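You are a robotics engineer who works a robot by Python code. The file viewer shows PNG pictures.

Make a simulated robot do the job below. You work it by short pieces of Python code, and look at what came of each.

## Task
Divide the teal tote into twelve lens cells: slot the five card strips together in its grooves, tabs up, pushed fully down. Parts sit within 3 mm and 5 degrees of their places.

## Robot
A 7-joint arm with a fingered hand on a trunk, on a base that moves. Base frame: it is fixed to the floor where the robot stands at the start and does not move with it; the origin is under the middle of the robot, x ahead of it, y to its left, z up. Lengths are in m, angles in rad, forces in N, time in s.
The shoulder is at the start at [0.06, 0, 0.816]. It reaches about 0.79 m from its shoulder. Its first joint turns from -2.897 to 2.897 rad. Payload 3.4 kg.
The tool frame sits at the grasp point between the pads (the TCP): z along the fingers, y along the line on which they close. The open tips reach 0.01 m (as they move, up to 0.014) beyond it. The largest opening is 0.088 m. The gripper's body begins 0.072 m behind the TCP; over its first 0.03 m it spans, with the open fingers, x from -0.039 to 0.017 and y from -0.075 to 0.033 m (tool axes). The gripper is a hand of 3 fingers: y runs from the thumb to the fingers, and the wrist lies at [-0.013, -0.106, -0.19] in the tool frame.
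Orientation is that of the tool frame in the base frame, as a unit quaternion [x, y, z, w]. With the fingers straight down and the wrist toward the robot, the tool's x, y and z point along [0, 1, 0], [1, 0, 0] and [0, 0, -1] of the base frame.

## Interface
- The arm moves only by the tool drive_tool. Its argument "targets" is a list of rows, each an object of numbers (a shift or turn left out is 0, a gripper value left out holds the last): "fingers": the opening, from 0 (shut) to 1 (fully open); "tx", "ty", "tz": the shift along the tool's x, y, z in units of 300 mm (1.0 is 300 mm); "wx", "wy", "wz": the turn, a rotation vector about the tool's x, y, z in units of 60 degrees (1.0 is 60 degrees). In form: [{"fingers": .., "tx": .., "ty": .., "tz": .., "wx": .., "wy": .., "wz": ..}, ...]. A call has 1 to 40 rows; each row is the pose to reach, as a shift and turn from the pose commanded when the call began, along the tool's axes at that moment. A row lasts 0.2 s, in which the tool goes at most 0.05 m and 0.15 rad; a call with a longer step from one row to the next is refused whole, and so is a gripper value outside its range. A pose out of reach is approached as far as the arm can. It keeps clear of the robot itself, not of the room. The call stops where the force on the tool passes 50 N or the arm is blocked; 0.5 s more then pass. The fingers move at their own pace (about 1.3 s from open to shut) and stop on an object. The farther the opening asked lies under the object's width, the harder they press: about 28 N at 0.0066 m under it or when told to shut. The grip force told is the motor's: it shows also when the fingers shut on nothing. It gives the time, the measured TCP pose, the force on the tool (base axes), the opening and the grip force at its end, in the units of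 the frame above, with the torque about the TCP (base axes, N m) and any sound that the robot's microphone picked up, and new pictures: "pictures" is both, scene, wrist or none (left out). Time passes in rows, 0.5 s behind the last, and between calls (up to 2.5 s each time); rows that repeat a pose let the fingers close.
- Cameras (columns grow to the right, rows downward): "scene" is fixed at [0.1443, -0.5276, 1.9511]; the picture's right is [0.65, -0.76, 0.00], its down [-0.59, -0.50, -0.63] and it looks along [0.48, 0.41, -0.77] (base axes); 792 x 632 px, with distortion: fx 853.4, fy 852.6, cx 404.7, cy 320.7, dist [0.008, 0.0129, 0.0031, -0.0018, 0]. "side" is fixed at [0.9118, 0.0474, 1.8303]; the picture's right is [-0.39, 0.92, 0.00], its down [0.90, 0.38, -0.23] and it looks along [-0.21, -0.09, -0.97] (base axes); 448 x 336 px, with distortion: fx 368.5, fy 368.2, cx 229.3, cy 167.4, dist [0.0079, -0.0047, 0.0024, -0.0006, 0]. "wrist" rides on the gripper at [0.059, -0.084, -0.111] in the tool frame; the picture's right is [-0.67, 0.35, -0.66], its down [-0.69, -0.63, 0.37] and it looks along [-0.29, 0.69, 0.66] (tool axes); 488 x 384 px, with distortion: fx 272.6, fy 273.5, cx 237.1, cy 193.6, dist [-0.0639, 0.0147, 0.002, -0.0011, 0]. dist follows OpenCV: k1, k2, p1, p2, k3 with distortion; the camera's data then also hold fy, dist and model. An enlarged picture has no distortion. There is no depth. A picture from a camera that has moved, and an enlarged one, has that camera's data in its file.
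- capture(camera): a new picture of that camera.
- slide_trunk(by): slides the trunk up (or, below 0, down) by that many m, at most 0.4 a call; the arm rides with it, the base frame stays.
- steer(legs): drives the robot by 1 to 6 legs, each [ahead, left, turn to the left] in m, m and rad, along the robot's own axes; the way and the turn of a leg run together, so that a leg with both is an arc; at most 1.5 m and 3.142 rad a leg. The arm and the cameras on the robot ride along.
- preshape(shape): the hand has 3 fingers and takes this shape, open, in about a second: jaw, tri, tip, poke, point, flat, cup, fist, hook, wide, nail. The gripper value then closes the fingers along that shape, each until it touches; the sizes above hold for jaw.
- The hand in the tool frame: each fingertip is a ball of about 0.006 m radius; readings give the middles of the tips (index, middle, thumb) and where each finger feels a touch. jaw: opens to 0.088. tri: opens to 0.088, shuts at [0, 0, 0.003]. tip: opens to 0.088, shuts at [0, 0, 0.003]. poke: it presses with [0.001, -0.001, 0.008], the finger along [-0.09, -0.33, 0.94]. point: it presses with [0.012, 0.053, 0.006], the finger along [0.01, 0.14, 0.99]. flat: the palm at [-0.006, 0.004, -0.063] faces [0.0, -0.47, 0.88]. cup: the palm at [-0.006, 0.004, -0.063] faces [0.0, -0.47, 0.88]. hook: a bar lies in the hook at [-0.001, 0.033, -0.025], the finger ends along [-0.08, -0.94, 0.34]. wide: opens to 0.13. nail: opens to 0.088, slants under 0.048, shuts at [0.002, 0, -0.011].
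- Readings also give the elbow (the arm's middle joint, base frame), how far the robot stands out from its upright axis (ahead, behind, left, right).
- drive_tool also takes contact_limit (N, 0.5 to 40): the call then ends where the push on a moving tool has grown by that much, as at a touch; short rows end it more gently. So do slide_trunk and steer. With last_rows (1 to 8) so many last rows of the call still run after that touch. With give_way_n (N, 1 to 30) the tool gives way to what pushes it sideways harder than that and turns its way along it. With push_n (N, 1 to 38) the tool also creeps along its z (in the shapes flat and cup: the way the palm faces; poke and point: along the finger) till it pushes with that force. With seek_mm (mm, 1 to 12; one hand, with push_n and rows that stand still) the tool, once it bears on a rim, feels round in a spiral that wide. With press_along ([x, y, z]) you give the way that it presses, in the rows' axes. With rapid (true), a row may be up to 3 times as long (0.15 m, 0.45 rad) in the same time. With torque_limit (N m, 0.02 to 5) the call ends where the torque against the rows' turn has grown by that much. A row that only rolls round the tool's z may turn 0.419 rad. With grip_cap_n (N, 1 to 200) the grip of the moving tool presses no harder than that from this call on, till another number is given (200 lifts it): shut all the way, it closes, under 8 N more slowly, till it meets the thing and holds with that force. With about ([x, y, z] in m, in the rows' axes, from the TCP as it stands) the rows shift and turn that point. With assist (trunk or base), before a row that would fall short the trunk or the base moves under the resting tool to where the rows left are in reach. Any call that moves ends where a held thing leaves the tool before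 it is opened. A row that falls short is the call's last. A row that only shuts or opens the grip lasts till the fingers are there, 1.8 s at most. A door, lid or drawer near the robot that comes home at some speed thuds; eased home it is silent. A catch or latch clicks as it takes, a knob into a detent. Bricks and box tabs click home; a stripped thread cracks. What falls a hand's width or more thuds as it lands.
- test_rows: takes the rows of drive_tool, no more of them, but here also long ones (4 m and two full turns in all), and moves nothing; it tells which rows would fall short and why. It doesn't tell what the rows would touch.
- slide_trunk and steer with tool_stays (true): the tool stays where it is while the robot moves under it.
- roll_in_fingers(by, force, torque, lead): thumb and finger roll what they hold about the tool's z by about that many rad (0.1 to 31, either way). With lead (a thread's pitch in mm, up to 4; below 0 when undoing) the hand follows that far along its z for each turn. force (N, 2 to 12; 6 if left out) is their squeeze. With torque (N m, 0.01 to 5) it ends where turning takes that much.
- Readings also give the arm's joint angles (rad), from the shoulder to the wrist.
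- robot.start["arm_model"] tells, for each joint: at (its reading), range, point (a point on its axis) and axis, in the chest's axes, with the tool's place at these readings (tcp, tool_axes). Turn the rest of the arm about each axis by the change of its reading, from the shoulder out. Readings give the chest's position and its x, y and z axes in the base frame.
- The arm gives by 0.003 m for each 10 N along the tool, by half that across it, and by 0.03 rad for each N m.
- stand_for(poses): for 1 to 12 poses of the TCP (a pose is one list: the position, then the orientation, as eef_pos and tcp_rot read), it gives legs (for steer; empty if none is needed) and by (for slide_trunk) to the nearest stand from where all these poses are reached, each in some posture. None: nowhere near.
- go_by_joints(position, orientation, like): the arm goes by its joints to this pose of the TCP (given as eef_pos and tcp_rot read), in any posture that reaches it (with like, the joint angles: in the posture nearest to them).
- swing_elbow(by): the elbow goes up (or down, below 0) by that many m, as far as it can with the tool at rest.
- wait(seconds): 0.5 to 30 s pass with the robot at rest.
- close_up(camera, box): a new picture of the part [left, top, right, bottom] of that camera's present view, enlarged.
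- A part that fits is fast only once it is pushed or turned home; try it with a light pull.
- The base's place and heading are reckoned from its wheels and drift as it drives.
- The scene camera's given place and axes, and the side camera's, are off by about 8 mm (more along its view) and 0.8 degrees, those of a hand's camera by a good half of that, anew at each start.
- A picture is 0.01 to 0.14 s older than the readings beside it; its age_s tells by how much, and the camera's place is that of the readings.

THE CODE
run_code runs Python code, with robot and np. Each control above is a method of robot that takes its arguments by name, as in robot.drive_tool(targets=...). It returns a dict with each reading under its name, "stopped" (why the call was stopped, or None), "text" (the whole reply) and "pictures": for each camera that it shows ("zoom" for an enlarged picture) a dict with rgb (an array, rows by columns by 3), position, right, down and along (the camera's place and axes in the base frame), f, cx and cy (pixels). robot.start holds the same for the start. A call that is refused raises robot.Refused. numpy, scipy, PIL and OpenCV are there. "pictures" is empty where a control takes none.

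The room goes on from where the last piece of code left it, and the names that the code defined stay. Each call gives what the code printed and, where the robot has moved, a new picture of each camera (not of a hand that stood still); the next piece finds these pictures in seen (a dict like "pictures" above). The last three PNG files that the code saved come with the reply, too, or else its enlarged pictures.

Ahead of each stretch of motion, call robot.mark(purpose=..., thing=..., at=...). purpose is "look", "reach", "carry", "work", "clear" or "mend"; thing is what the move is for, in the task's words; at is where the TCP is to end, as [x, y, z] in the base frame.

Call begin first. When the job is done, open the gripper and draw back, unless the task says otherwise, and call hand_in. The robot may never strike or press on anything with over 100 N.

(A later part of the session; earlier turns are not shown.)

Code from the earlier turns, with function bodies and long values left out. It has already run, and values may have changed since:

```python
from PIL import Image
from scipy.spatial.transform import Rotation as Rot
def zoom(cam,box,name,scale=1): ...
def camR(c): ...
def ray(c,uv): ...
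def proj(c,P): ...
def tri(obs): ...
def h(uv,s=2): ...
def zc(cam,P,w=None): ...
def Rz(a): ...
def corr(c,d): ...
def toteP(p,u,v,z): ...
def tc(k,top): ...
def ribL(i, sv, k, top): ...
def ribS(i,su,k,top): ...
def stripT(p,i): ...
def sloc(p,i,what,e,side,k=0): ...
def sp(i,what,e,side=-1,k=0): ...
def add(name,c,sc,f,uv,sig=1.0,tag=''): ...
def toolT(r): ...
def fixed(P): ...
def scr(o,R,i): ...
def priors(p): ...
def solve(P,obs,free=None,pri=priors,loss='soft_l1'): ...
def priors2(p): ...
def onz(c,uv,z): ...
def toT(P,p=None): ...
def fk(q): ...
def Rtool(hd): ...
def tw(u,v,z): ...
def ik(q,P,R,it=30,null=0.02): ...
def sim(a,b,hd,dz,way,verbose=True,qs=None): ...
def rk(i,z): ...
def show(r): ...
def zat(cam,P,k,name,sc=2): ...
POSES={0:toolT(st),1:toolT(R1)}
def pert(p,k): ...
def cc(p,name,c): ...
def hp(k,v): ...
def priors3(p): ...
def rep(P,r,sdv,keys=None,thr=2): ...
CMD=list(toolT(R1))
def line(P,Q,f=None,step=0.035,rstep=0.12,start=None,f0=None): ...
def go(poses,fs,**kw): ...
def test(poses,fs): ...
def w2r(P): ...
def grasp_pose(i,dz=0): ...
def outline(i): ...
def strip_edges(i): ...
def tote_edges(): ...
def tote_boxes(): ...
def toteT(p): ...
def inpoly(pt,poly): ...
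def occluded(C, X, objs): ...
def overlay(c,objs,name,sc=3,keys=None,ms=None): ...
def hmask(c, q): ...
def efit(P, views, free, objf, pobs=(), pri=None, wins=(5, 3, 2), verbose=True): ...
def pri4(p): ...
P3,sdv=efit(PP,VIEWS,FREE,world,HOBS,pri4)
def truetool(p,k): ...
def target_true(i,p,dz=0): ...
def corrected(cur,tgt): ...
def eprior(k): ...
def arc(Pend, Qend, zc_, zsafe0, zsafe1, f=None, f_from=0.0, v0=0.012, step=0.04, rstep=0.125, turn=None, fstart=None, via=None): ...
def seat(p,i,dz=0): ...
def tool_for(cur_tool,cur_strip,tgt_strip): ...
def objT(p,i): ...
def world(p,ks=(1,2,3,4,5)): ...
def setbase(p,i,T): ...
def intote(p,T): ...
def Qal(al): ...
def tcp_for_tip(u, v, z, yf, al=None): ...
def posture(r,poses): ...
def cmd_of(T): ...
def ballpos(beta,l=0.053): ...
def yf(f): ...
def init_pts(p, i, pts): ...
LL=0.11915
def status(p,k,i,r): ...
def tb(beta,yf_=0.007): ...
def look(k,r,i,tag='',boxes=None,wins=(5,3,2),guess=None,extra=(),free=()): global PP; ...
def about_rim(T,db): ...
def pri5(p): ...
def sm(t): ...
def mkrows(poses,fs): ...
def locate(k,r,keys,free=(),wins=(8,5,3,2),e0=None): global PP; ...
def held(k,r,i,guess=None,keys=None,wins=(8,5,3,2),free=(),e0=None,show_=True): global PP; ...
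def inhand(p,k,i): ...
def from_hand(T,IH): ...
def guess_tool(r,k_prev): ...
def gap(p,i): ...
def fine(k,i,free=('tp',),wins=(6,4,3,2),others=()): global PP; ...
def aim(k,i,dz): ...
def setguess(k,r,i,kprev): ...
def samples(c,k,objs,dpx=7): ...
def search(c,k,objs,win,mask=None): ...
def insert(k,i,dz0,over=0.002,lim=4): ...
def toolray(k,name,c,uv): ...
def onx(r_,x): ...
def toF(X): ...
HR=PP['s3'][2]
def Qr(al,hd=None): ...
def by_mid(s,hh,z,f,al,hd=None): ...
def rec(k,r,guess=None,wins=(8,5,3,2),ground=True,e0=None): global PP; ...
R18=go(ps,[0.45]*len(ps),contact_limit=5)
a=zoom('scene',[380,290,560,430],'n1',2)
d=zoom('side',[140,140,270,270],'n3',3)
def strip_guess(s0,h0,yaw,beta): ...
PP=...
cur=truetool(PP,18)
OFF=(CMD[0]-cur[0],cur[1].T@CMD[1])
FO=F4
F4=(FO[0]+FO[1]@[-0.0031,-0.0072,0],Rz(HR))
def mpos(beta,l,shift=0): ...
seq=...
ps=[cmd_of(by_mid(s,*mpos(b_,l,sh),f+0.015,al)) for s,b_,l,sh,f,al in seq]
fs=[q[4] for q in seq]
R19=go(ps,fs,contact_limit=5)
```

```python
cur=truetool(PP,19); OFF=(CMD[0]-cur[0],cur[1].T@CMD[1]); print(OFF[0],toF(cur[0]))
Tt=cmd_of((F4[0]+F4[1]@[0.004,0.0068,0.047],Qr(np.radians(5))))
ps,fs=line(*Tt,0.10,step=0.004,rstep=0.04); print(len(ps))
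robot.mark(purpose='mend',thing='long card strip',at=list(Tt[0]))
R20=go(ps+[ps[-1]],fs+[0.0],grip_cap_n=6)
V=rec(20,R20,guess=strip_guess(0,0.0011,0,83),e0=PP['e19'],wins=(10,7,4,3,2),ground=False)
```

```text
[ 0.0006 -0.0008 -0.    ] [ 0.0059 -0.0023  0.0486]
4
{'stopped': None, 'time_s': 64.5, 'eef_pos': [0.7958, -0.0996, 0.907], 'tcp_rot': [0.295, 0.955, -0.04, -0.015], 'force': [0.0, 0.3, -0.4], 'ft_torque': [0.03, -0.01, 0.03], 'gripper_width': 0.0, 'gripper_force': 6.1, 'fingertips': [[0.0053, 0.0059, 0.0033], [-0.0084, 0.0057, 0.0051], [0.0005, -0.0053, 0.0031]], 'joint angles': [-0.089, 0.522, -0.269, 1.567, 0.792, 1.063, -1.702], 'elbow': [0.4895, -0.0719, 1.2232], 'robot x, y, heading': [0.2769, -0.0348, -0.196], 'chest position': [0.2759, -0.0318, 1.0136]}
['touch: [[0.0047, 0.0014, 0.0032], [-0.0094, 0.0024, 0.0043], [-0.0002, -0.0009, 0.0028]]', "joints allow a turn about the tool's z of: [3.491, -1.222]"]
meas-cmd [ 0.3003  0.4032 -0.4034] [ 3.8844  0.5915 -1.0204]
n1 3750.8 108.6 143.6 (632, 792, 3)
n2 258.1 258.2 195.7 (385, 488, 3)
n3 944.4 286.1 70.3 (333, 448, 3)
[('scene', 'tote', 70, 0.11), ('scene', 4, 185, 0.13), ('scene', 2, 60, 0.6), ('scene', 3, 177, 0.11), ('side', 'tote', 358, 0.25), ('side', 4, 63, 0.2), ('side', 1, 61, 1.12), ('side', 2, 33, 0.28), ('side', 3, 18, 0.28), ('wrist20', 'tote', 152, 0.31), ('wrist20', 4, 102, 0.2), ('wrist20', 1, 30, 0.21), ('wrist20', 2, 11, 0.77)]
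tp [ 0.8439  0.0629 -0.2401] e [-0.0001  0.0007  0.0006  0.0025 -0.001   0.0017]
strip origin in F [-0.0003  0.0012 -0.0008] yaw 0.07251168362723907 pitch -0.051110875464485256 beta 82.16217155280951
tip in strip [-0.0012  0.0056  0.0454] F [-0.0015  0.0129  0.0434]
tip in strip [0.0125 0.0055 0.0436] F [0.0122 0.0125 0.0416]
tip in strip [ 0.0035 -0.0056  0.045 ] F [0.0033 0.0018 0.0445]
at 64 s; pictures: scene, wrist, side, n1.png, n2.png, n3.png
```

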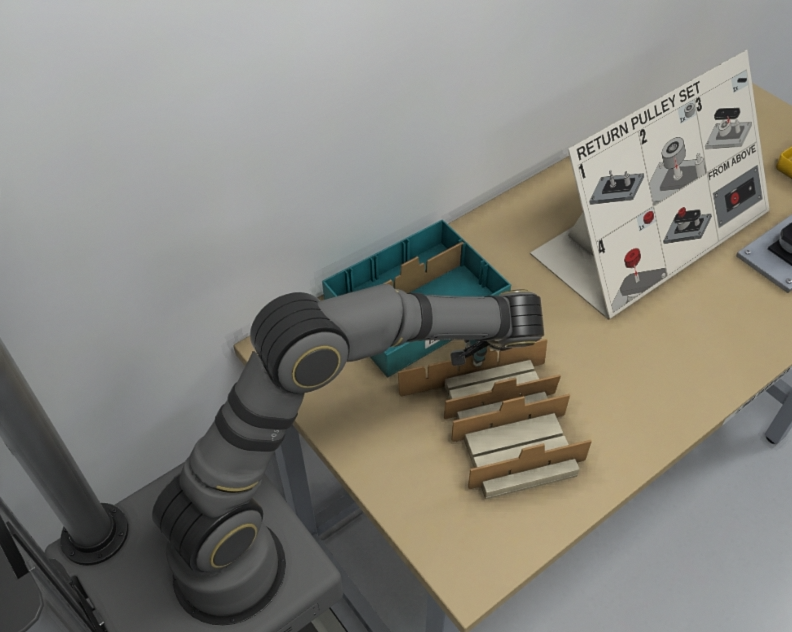

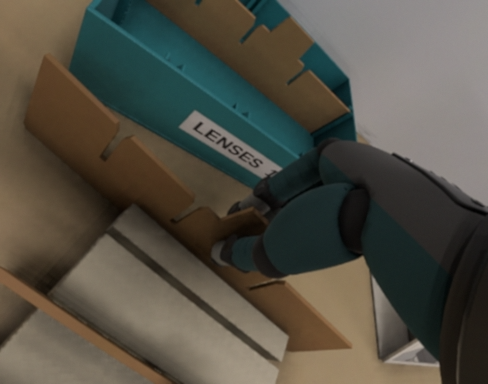

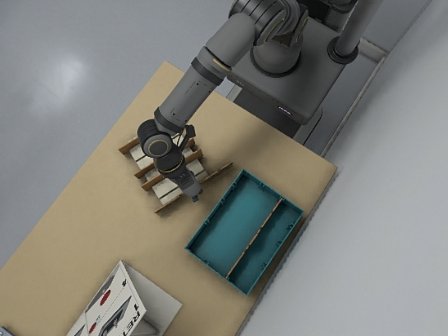

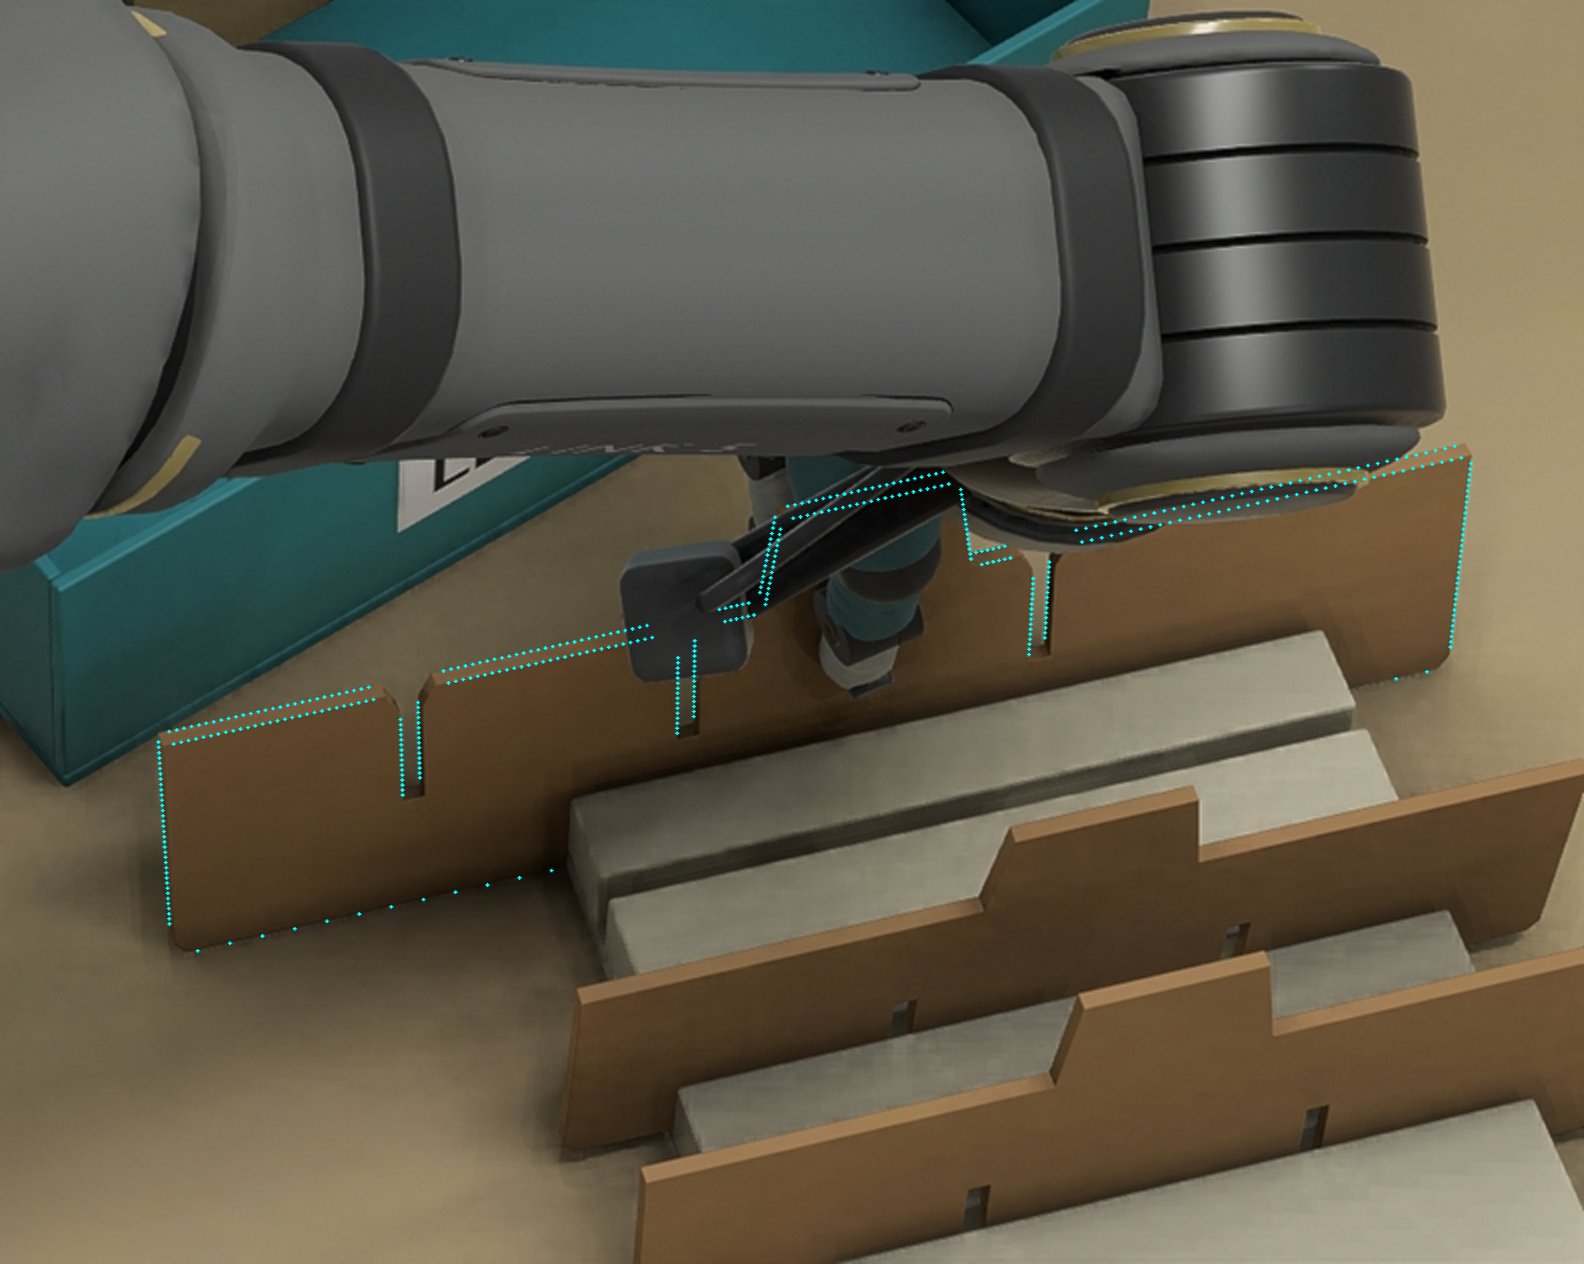

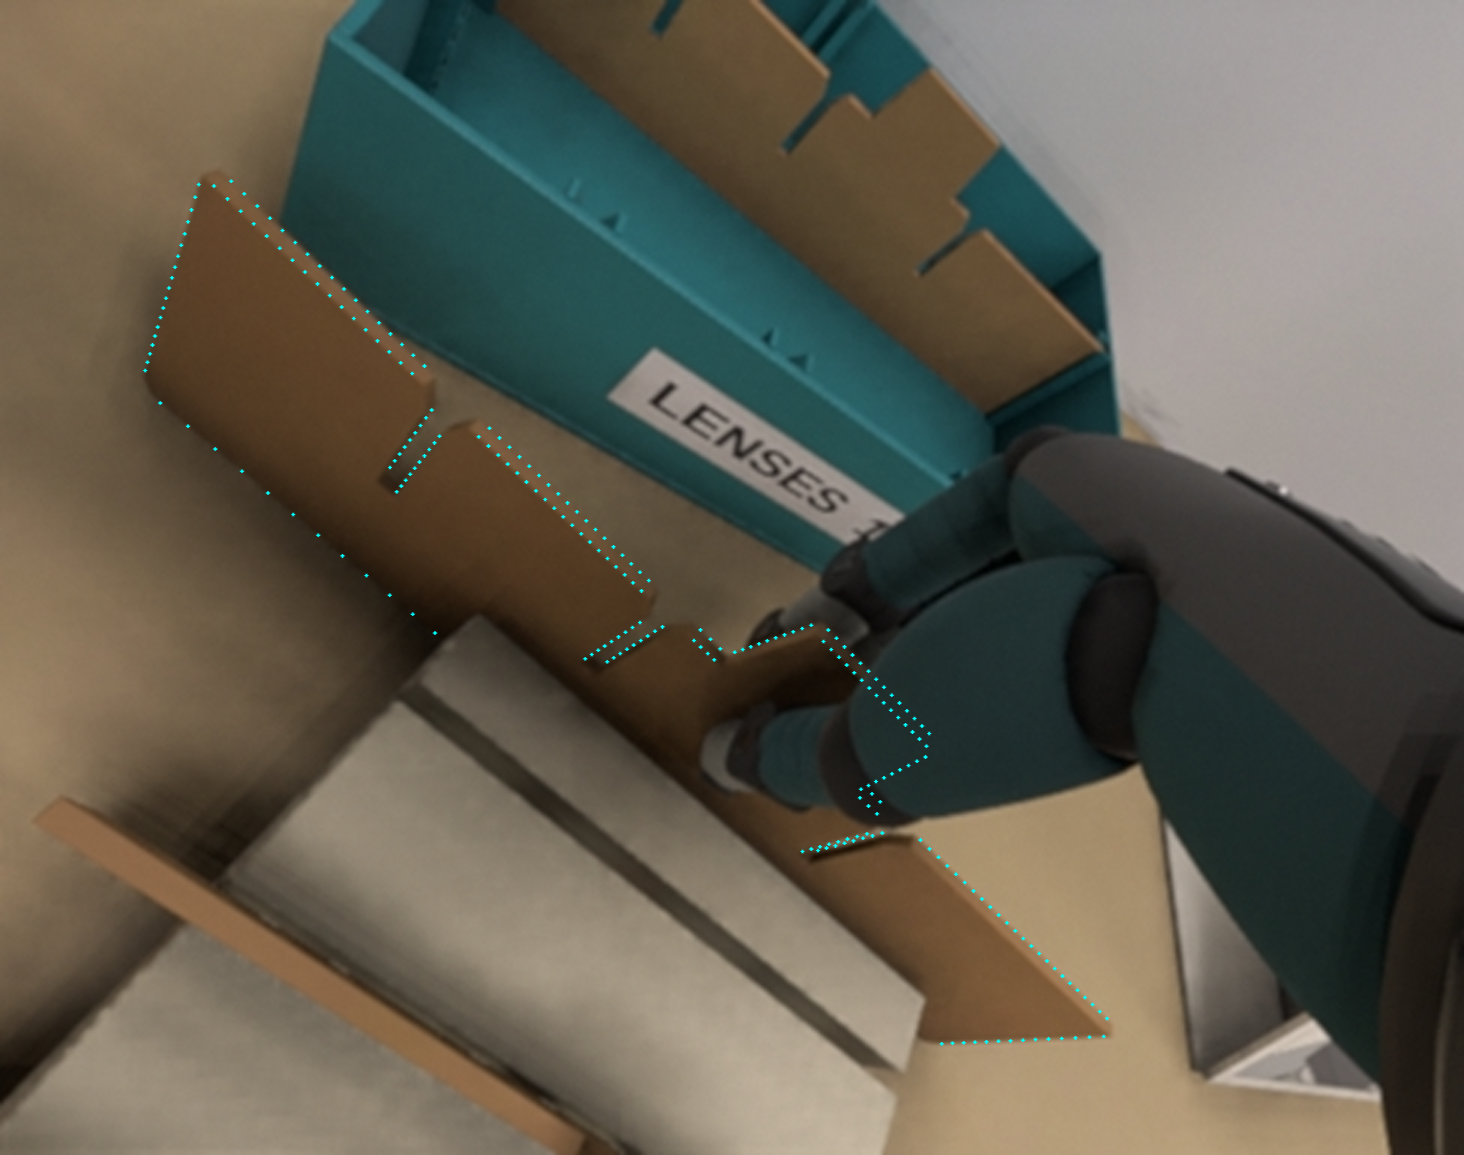

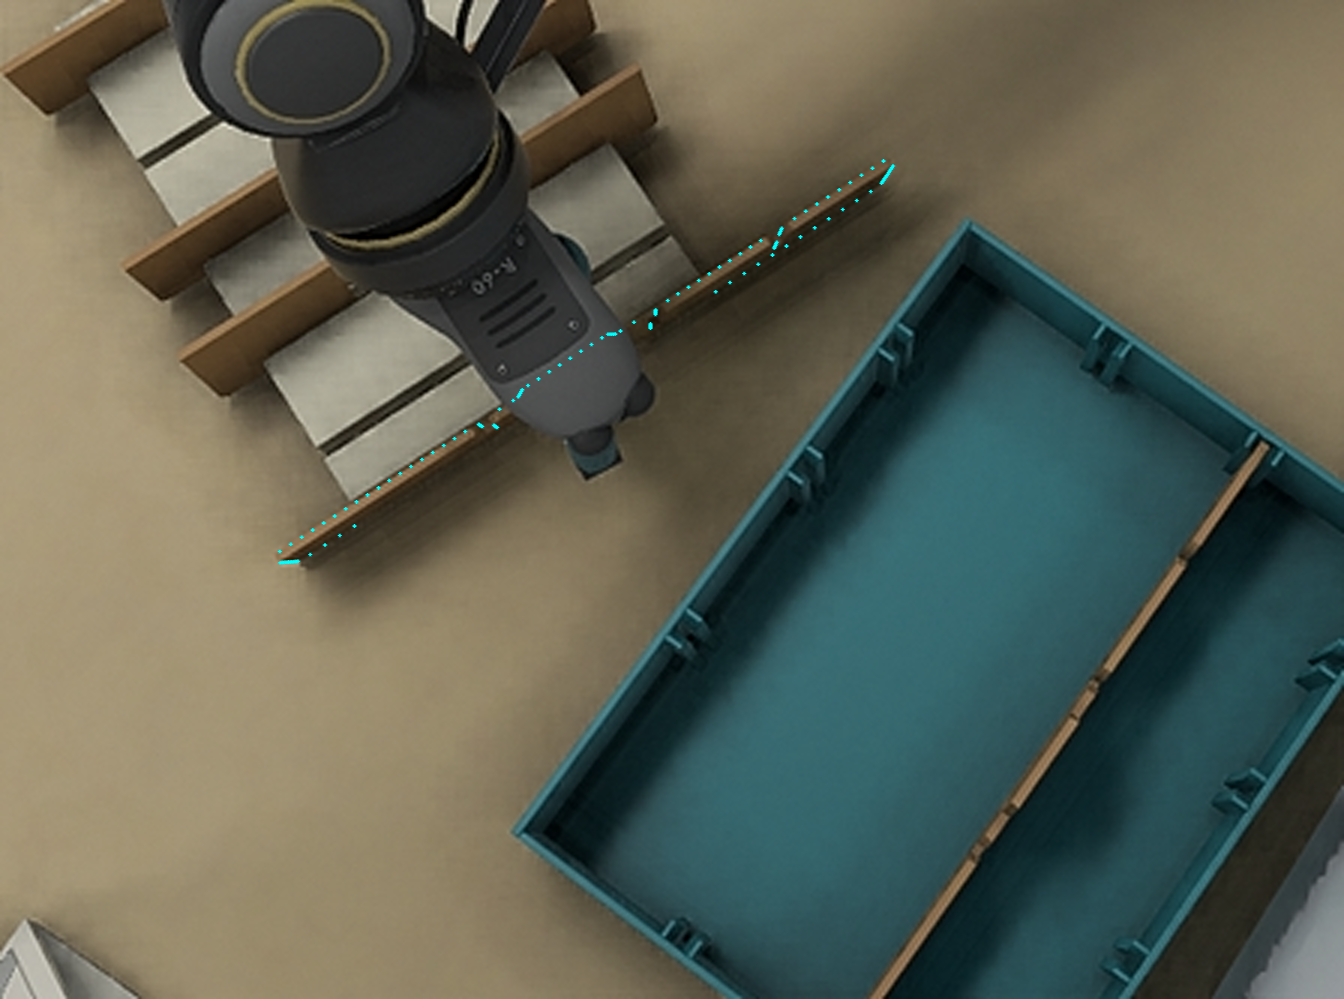

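```python
a=robot.capture(camera='scene')['pictures']; b=robot.capture(camera='wrist')['pictures']
z=zoom('scene',[300,220,620,476],'a_scene',1)
z=zat('side',np.array([0.82,-0.03,0.9]),2.2,'a_side',2)
Image.fromarray(b['wrist']['rgb']).resize((976,768),Image.BICUBIC).save('a_wrist.png')
for i in (1,2,3,4,5):
    o,R=intote(PP,objT(PP,i)); print(i,np.round(o,4),np.round(Rot.from_matrix(R).as_rotvec(),3))
o,R=intote(PP,objT(PP,4))
for e in(-1,1): print('end',np.round(o+R@[e*0.119,0,0],4),np.round(o+R@[e*0.119,0,0.054],4),np.round(o+R@[e*0.119,0,0.027],4))
print(inhand(PP,20,4))
```

```text
a_scene 2106.1 259.0 249.3 (632, 792, 3)
a_side 803.8 257.3 80.6 (333, 448, 3)
1 [0.0007 0.0307 0.0031] [ 0.001  0.007 -3.141]
2 [-0.0144 -0.2378  0.0054] [ 0.036 -0.006 -0.354]
3 [-0.029  -0.2759  0.0045] [-0.007  0.004 -0.353]
4 [-0.015  -0.1729 -0.0008] [-0.135  0.025 -0.352]
5 [-0.0567 -0.3507  0.005 ] [-0.003  0.002 -0.354]
end [-0.1266 -0.1318 -0.0007] [-0.1241 -0.1249  0.0528] [-0.1253 -0.1284  0.026 ]
end [ 0.0967 -0.2141 -0.0009] [ 0.0993 -0.2072  0.0526] [ 0.098  -0.2106  0.0258]
(array([ 0.0038, -0.0022,  0.0484]), array([[-1.    ,  0.0039,  0.0053],
       [ 0.0042,  0.9985,  0.0541],
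       [-0.0051,  0.0541, -0.9985]]))
at 64 s; pictures: a_scene.png, a_side.png, a_wrist.png
```

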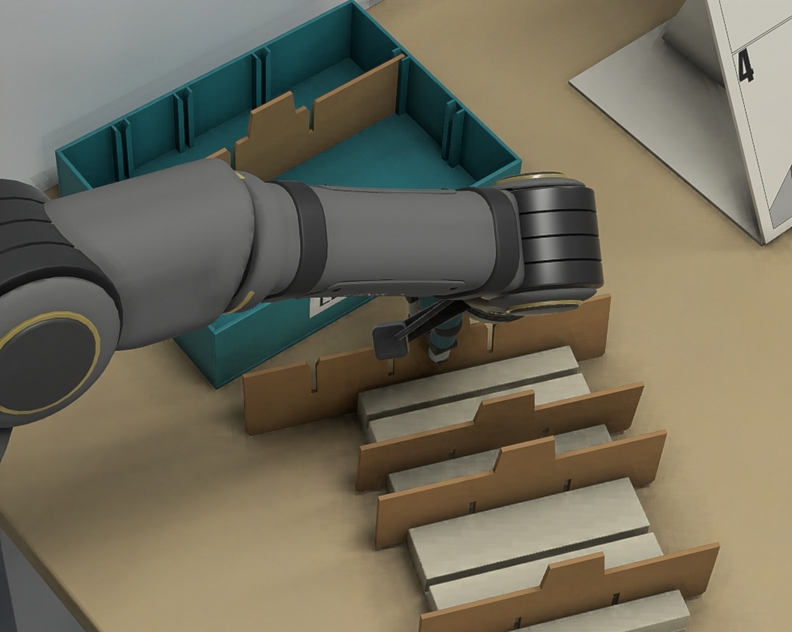

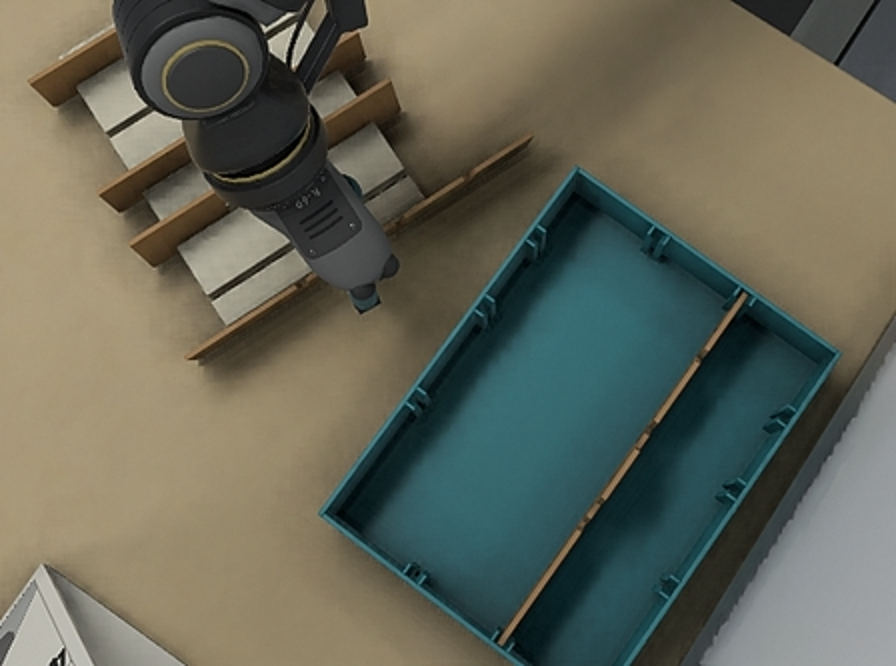

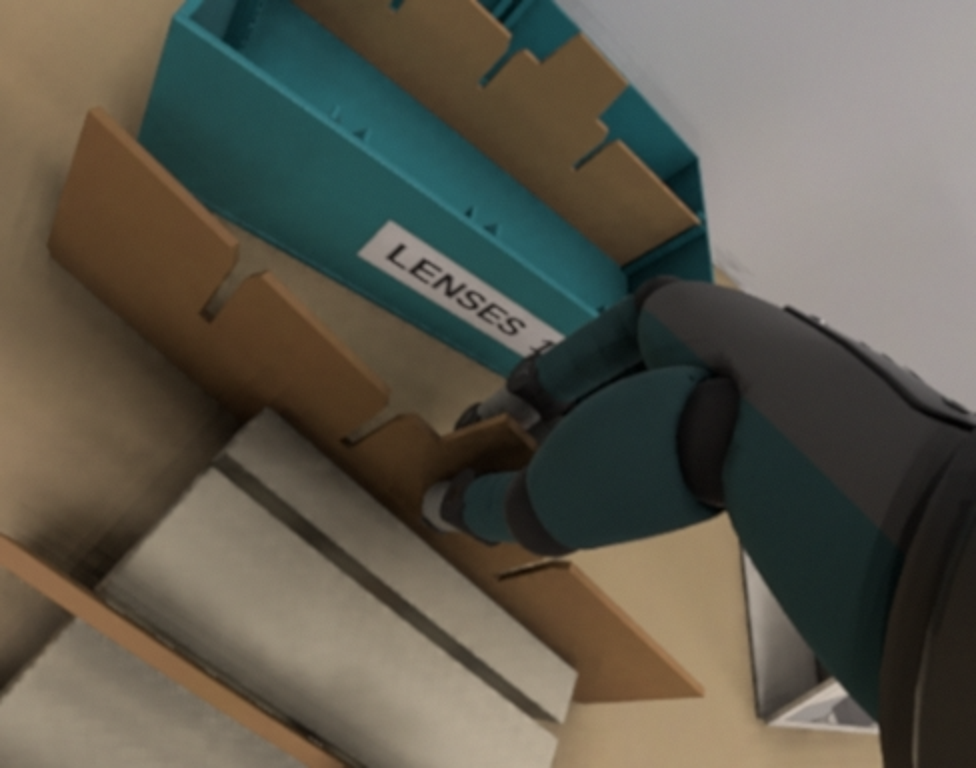

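```python
cur=truetool(PP,20); S4=objT(PP,4)
Tt=tool_for(cur,S4,seat(PP,4,0.0635))
Pend=Tt[0]+np.array([-0.0005,-0.002,0]); Qend=Tt[1]@cur[1].T@CMD[1]
zt=PP['zt'][0]
ps,fs=arc(Pend,Qend,zt+0.048+0.098,zt+0.048+0.062,zt+0.048+0.082,f=0.0,v0=0.009,step=0.028,rstep=0.08)
n=S4[1][:,1].copy(); n[2]=0; n/=np.linalg.norm(n)
d0=np.linalg.norm((Pend-CMD[0])[:2])
ps=[(p+0.004*n*min(1,(j+1)/2)*np.linalg.norm((Pend-p)[:2])/d0,q) for j,(p,q) in enumerate(ps)]
IH=inhand(PP,20,4)
for p,q in ps:
    o,R=intote(PP,from_hand((p,q),IH)); print(np.round(o+R@[-0.119,0,0],3),np.round(o+R@[0.119,0,0],3))
test(ps,fs); posture(R20,ps[::3]+[ps[-1]]); print(len(ps))
```

```text
[-0.125 -0.131  0.01 ] [ 0.098 -0.214  0.01 ]
[-0.124 -0.129  0.026] [ 0.099 -0.212  0.027]
[-0.124 -0.129  0.051] [ 0.099 -0.212  0.051]
[-0.124 -0.125  0.076] [ 0.1   -0.204  0.076]
[-0.124 -0.11   0.09 ] [ 0.104 -0.176  0.09 ]
[-0.124 -0.091  0.097] [ 0.109 -0.143  0.096]
[-0.123 -0.073  0.098] [ 0.113 -0.108  0.097]
[-0.121 -0.054  0.095] [ 0.116 -0.074  0.095]
[-0.12  -0.038  0.089] [ 0.118 -0.043  0.089]
[-0.119 -0.032  0.077] [ 0.119 -0.032  0.077]
[-0.119 -0.032  0.066] [ 0.119 -0.032  0.067]
every row is in reach
fingertips at the last pose, as now bent (base frame): [[0.838, 0.038, 0.971], [0.851, 0.035, 0.97], [0.84, 0.026, 0.971]]
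[-0.1   0.5  -0.28  1.56  0.78  1.08 -1.68] 0.0000 elbow [-0.316 -0.212  0.366] wrist [-0.026 -0.256  0.256] 0.455
[-0.12  0.44 -0.29  1.44  0.72  1.23 -1.55] 0.0000 elbow [-0.33  -0.211  0.376] wrist [-0.024 -0.249  0.322] 0.476
[-0.17  0.51 -0.22  1.26  0.76  1.33 -1.56] 0.0000 elbow [-0.314 -0.199  0.364] wrist [-0.002 -0.194  0.336] 0.502
[-0.2   0.63 -0.15  1.16  0.8   1.33 -1.62] 0.0000 elbow [-0.292 -0.185  0.343] wrist [ 0.017 -0.148  0.31 ] 0.516
[-0.2   0.64 -0.14  1.18  0.81  1.31 -1.64] 0.0000 elbow [-0.291 -0.185  0.342] wrist [ 0.017 -0.148  0.299] 0.513
11
at 64 s; pictures: scene, wrist, side
```

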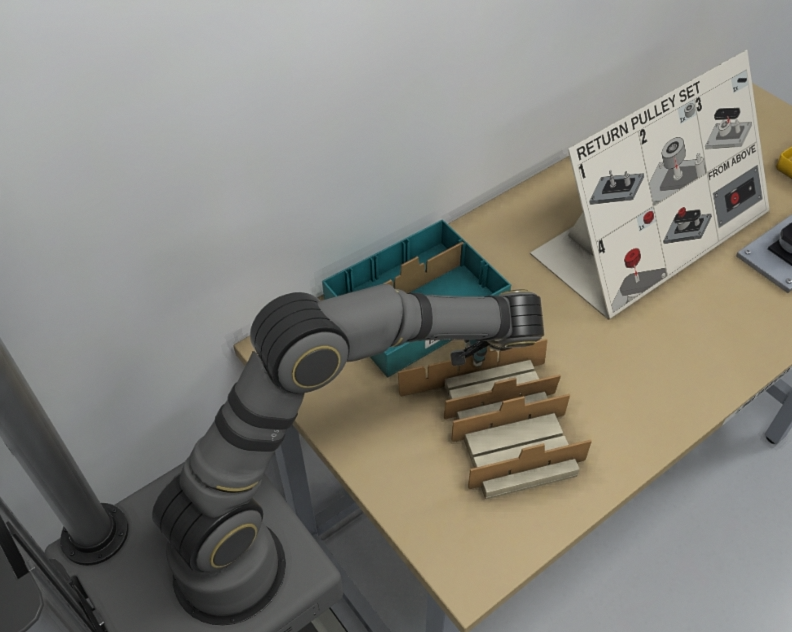

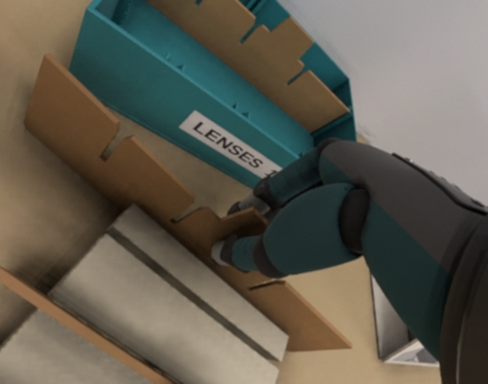

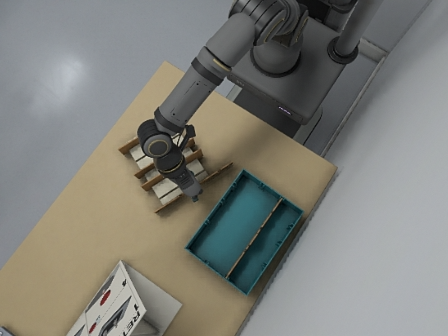

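```python
Pend=Pend+[0,0,0.006]
ps,fs=arc(Pend,Qend,zt+0.048+0.102,zt+0.048+0.064,zt+0.048+0.085,f=0.0,v0=0.008,step=0.025,rstep=0.07)
ps=[(p+0.004*n*min(1,(j+1)/2)*np.linalg.norm((Pend-p)[:2])/d0,q) for j,(p,q) in enumerate(ps)]
robot.mark(purpose='carry',thing='long card strip',at=list(Pend))
R21=go(ps,fs,grip_cap_n=6)
print(R21['touch'])
setguess(21,R21,4,20)
V=fine(21,4,wins=(10,6,4,2),others=(1,))
```

```text
{'stopped': None, 'time_s': 67.5, 'eef_pos': [0.841, 0.0317, 0.9817], 'tcp_rot': [0.121, 0.992, 0.025, 0.001], 'force': [0.0, 0.0, -0.2], 'ft_torque': [0.0, 0.0, -0.03], 'gripper_width': 0.0, 'gripper_force': 6.7, 'fingertips': [[0.0053, 0.0059, 0.0033], [-0.0086, 0.0053, 0.0039], [0.0005, -0.0053, 0.0031]], 'joint angles': [-0.208, 0.648, -0.154, 1.148, 0.812, 1.333, -1.625], 'elbow': [0.5187, -0.0483, 1.2003], 'robot x, y, heading': [0.2769, -0.0348, -0.196], 'chest position': [0.2748, -0.0314, 1.0131]}
['touch: [[0.0063, 0.0028, 0.0024], [-0.0092, 0.0008, 0.0037], [-0.0005, -0.0013, 0.0032]]', "joints allow a turn about the tool's z of: [3.142, -0.524]"]
meas-cmd [0.9073 1.375  0.3653] [1.6718 1.5325 2.4809]
[[0.0063, 0.0028, 0.0024], [-0.0092, 0.0008, 0.0037], [-0.0005, -0.0013, 0.0032]]
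[('side', 'tote', 246, 0.26), ('side', 4, 68, 0.06), ('side', 1, 23, 0.54), ('scene', 'tote', 112, 0.25), ('scene', 4, 12, 0.05), ('wrist21', 'tote', 167, 0.38), ('wrist21', 4, 167, 0.3), ('wrist21', 1, 4, 1.87), ('side', 'tote', 163, 0.35), ('side', 4, 61, 0.07), ('side', 1, 28, 0.51), ('scene', 'tote', 165, 0.4), ('scene', 4, 32, 0.12), ('wrist21', 'tote', 63, 0.72), ('wrist21', 4, 98, 0.32), ('side', 'tote', 404, 0.3), ('side', 4, 60, 0.36), ('side', 1, 56, 1.18), ('scene', 'tote', 344, 0.21), ('scene', 4, 43, 0.07), ('wrist21', 'tote', 207, 0.36), ('wrist21', 4, 128, 0.25), ('wrist21', 1, 4, 0.2)]
tp [ 0.8439  0.0629 -0.2398] e [-0.0007  0.0002  0.0005  0.0022 -0.0021  0.001 ] sd [0.0001 0.0001 0.0001 0.0014 0.0013 0.0004]
ends vs seat (mm; along, across, up): [array([ 0.1, 10.3, 70.9]), array([-0.7, -9.4, 71.7])] rot (mrad) [-10.2  -3.1 -82.6]
tcp in strip [ 0.0038 -0.0016  0.0474] 
 [[-0.9967 -0.0802 -0.0103]
 [-0.0807  0.9948  0.0622]
 [ 0.0053  0.0629 -0.998 ]]
at 67 s; pictures: scene, wrist, side, fine_side.png, fine_scene.png, fine_wrist.png
```

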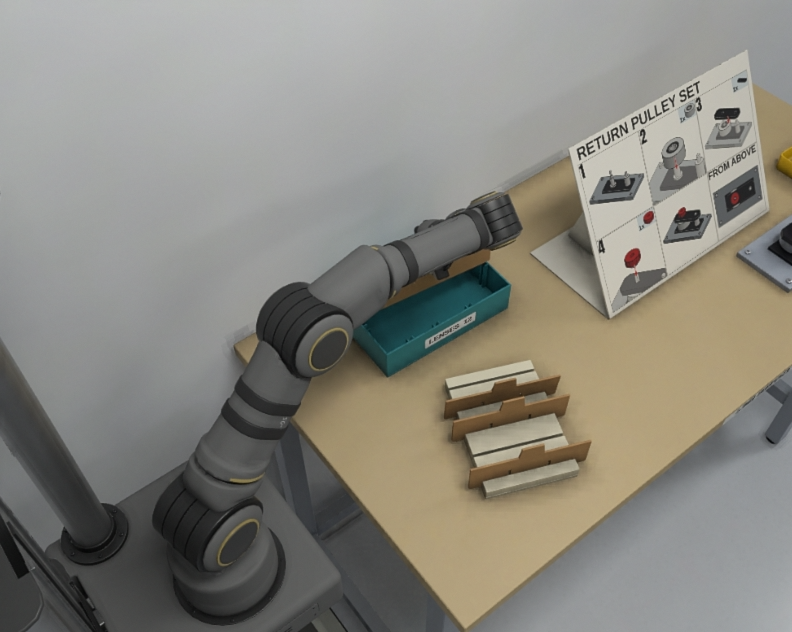

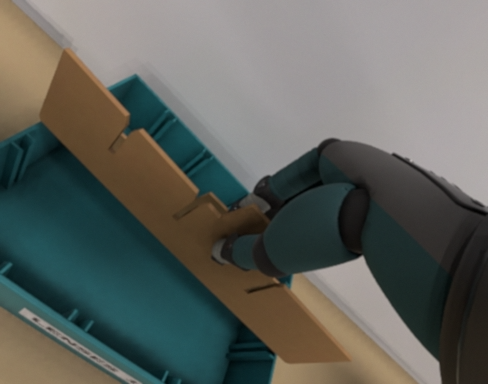

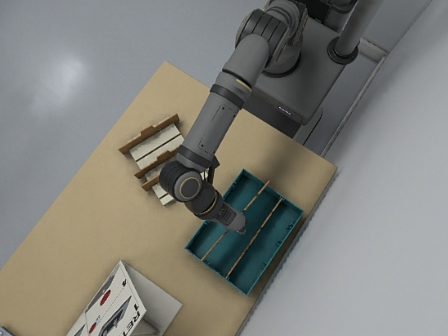

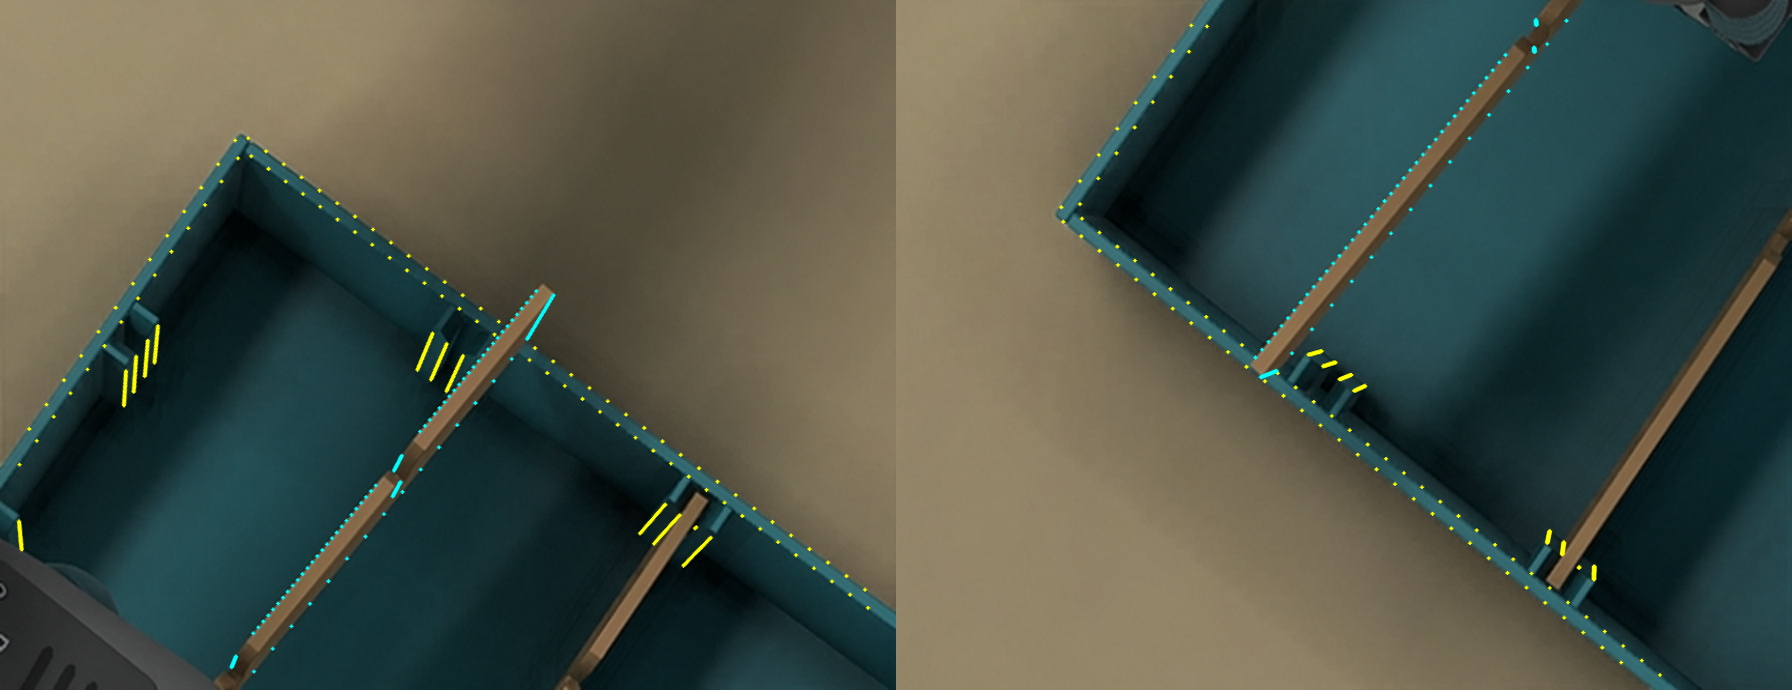

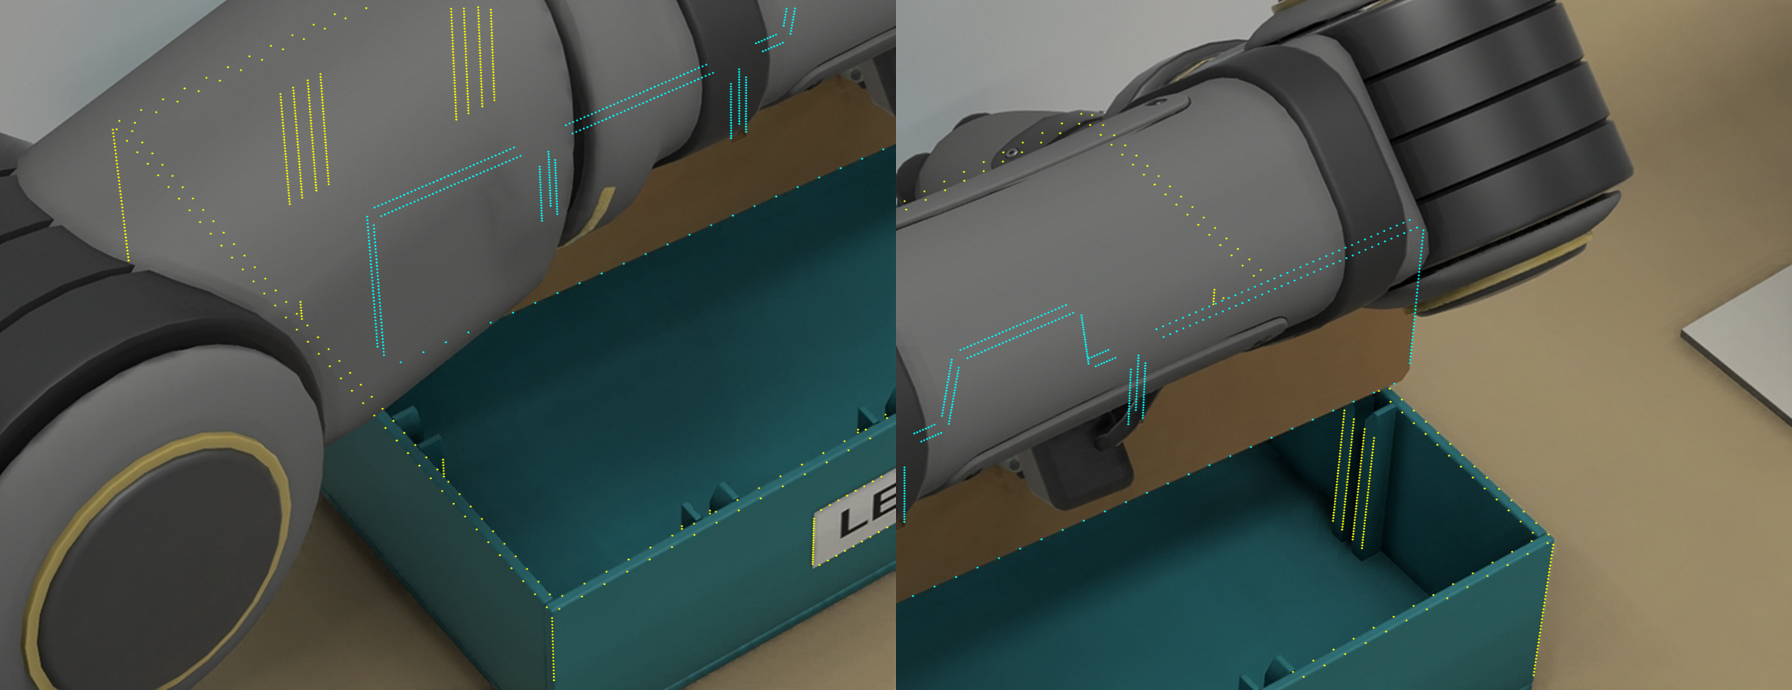

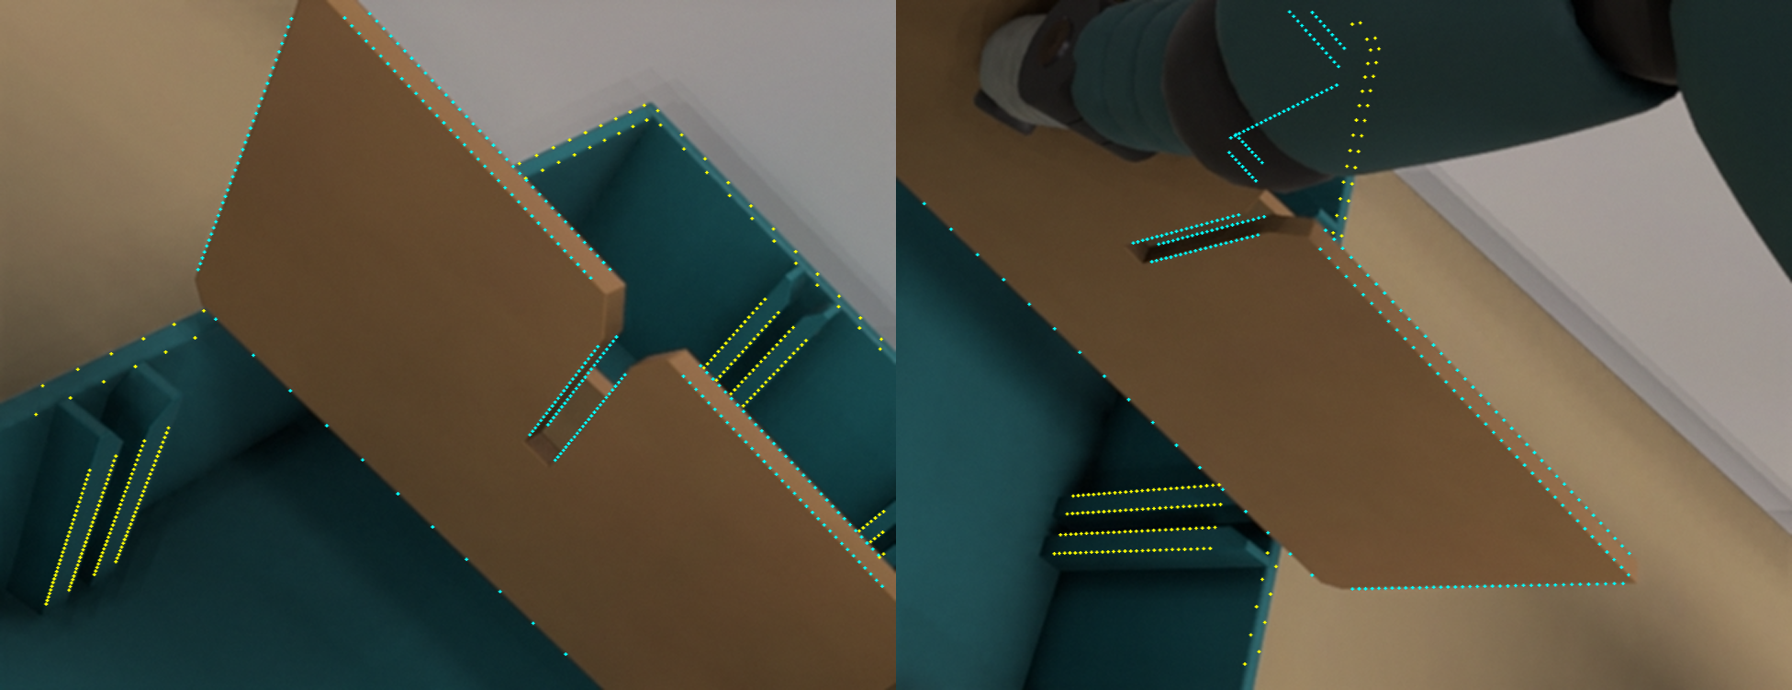

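```python
P,Q=aim(21,4,0.059)
ps,fs=line(P,Q,0.0,step=0.005,rstep=0.03)
robot.mark(purpose='carry',thing='long card strip',at=list(P))
print(len(ps))
R22=go(ps,fs)
setguess(22,R22,4,21)
V=fine(22,4,wins=(8,5,3,2),others=(1,),free=('tp','f1'))
gap(PP,1)
```

```text
4
{'stopped': None, 'time_s': 68.6, 'eef_pos': [0.8409, 0.0303, 0.9694], 'tcp_rot': [0.082, 0.996, 0.03, 0.001], 'force': [0.2, 0.1, -0.3], 'ft_torque': [0.02, 0.01, -0.02], 'gripper_width': 0.0, 'gripper_force': 5.9, 'fingertips': [[0.0053, 0.0059, 0.0033], [-0.0086, 0.0053, 0.0039], [0.0005, -0.0053, 0.0031]], 'joint angles': [-0.185, 0.698, -0.133, 1.108, 0.812, 1.379, -1.696], 'elbow': [0.5301, -0.0518, 1.1918], 'robot x, y, heading': [0.2769, -0.0348, -0.196], 'chest position': [0.2749, -0.0314, 1.0131]}
['touch: [[0.006, 0.0028, 0.0028], [-0.0089, 0.0012, 0.0041], [0.0002, -0.0011, 0.0034]]', "joints allow a turn about the tool's z of: [3.316, -0.524]"]
meas-cmd [0.3836 0.7371 0.3905] [ 0.6717 -2.1402 -1.6764]
[('side', 'tote', 247, 0.25), ('side', 4, 68, 0.11), ('side', 1, 22, 0.12), ('scene', 'tote', 125, 0.3), ('scene', 4, 3, 0.26), ('wrist22', 'tote', 189, 0.37), ('wrist22', 4, 158, 0.33), ('wrist22', 1, 37, 0.05), ('side', 'tote', 140, 0.54), ('side', 4, 56, 0.09), ('side', 1, 30, 0.03), ('scene', 'tote', 188, 0.33), ('scene', 4, 21, 0.09), ('wrist22', 'tote', 58, 0.69), ('wrist22', 4, 98, 0.26), ('side', 'tote', 396, 0.3), ('side', 4, 61, 0.36), ('side', 1, 56, 0.22), ('scene', 'tote', 342, 0.21), ('scene', 4, 22, 0.1), ('wrist22', 'tote', 236, 0.44), ('wrist22', 4, 128, 0.21), ('wrist22', 1, 16, 0.2)]
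tp [ 0.8439  0.0629 -0.2399] e [-0.0007  0.0005 -0.0006  0.0027 -0.0022 -0.0035] sd [0.0001 0.0001 0.0002 0.0016 0.0016 0.0004]
ends vs seat (mm; along, across, up): [array([-0.3, -0.7, 58.6]), array([-0.3, -1.9, 58.9])] rot (mrad) [ 0.8 -1.1 -5.2]
tcp in strip [ 0.0037 -0.0008  0.0466] 
 [[-0.997  -0.0769 -0.0071]
 [-0.0772  0.9951  0.062 ]
 [ 0.0023  0.0623 -0.9981]]
ends vs seat (mm; along, across, up): [array([0.8, 0.5, 0.8]), array([0.8, 0.4, 0.3])] rot (mrad) [-2.6  2.2 -0.3]
at 69 s; pictures: scene, wrist, side, fine_side.png, fine_scene.png, fine_wrist.png
```

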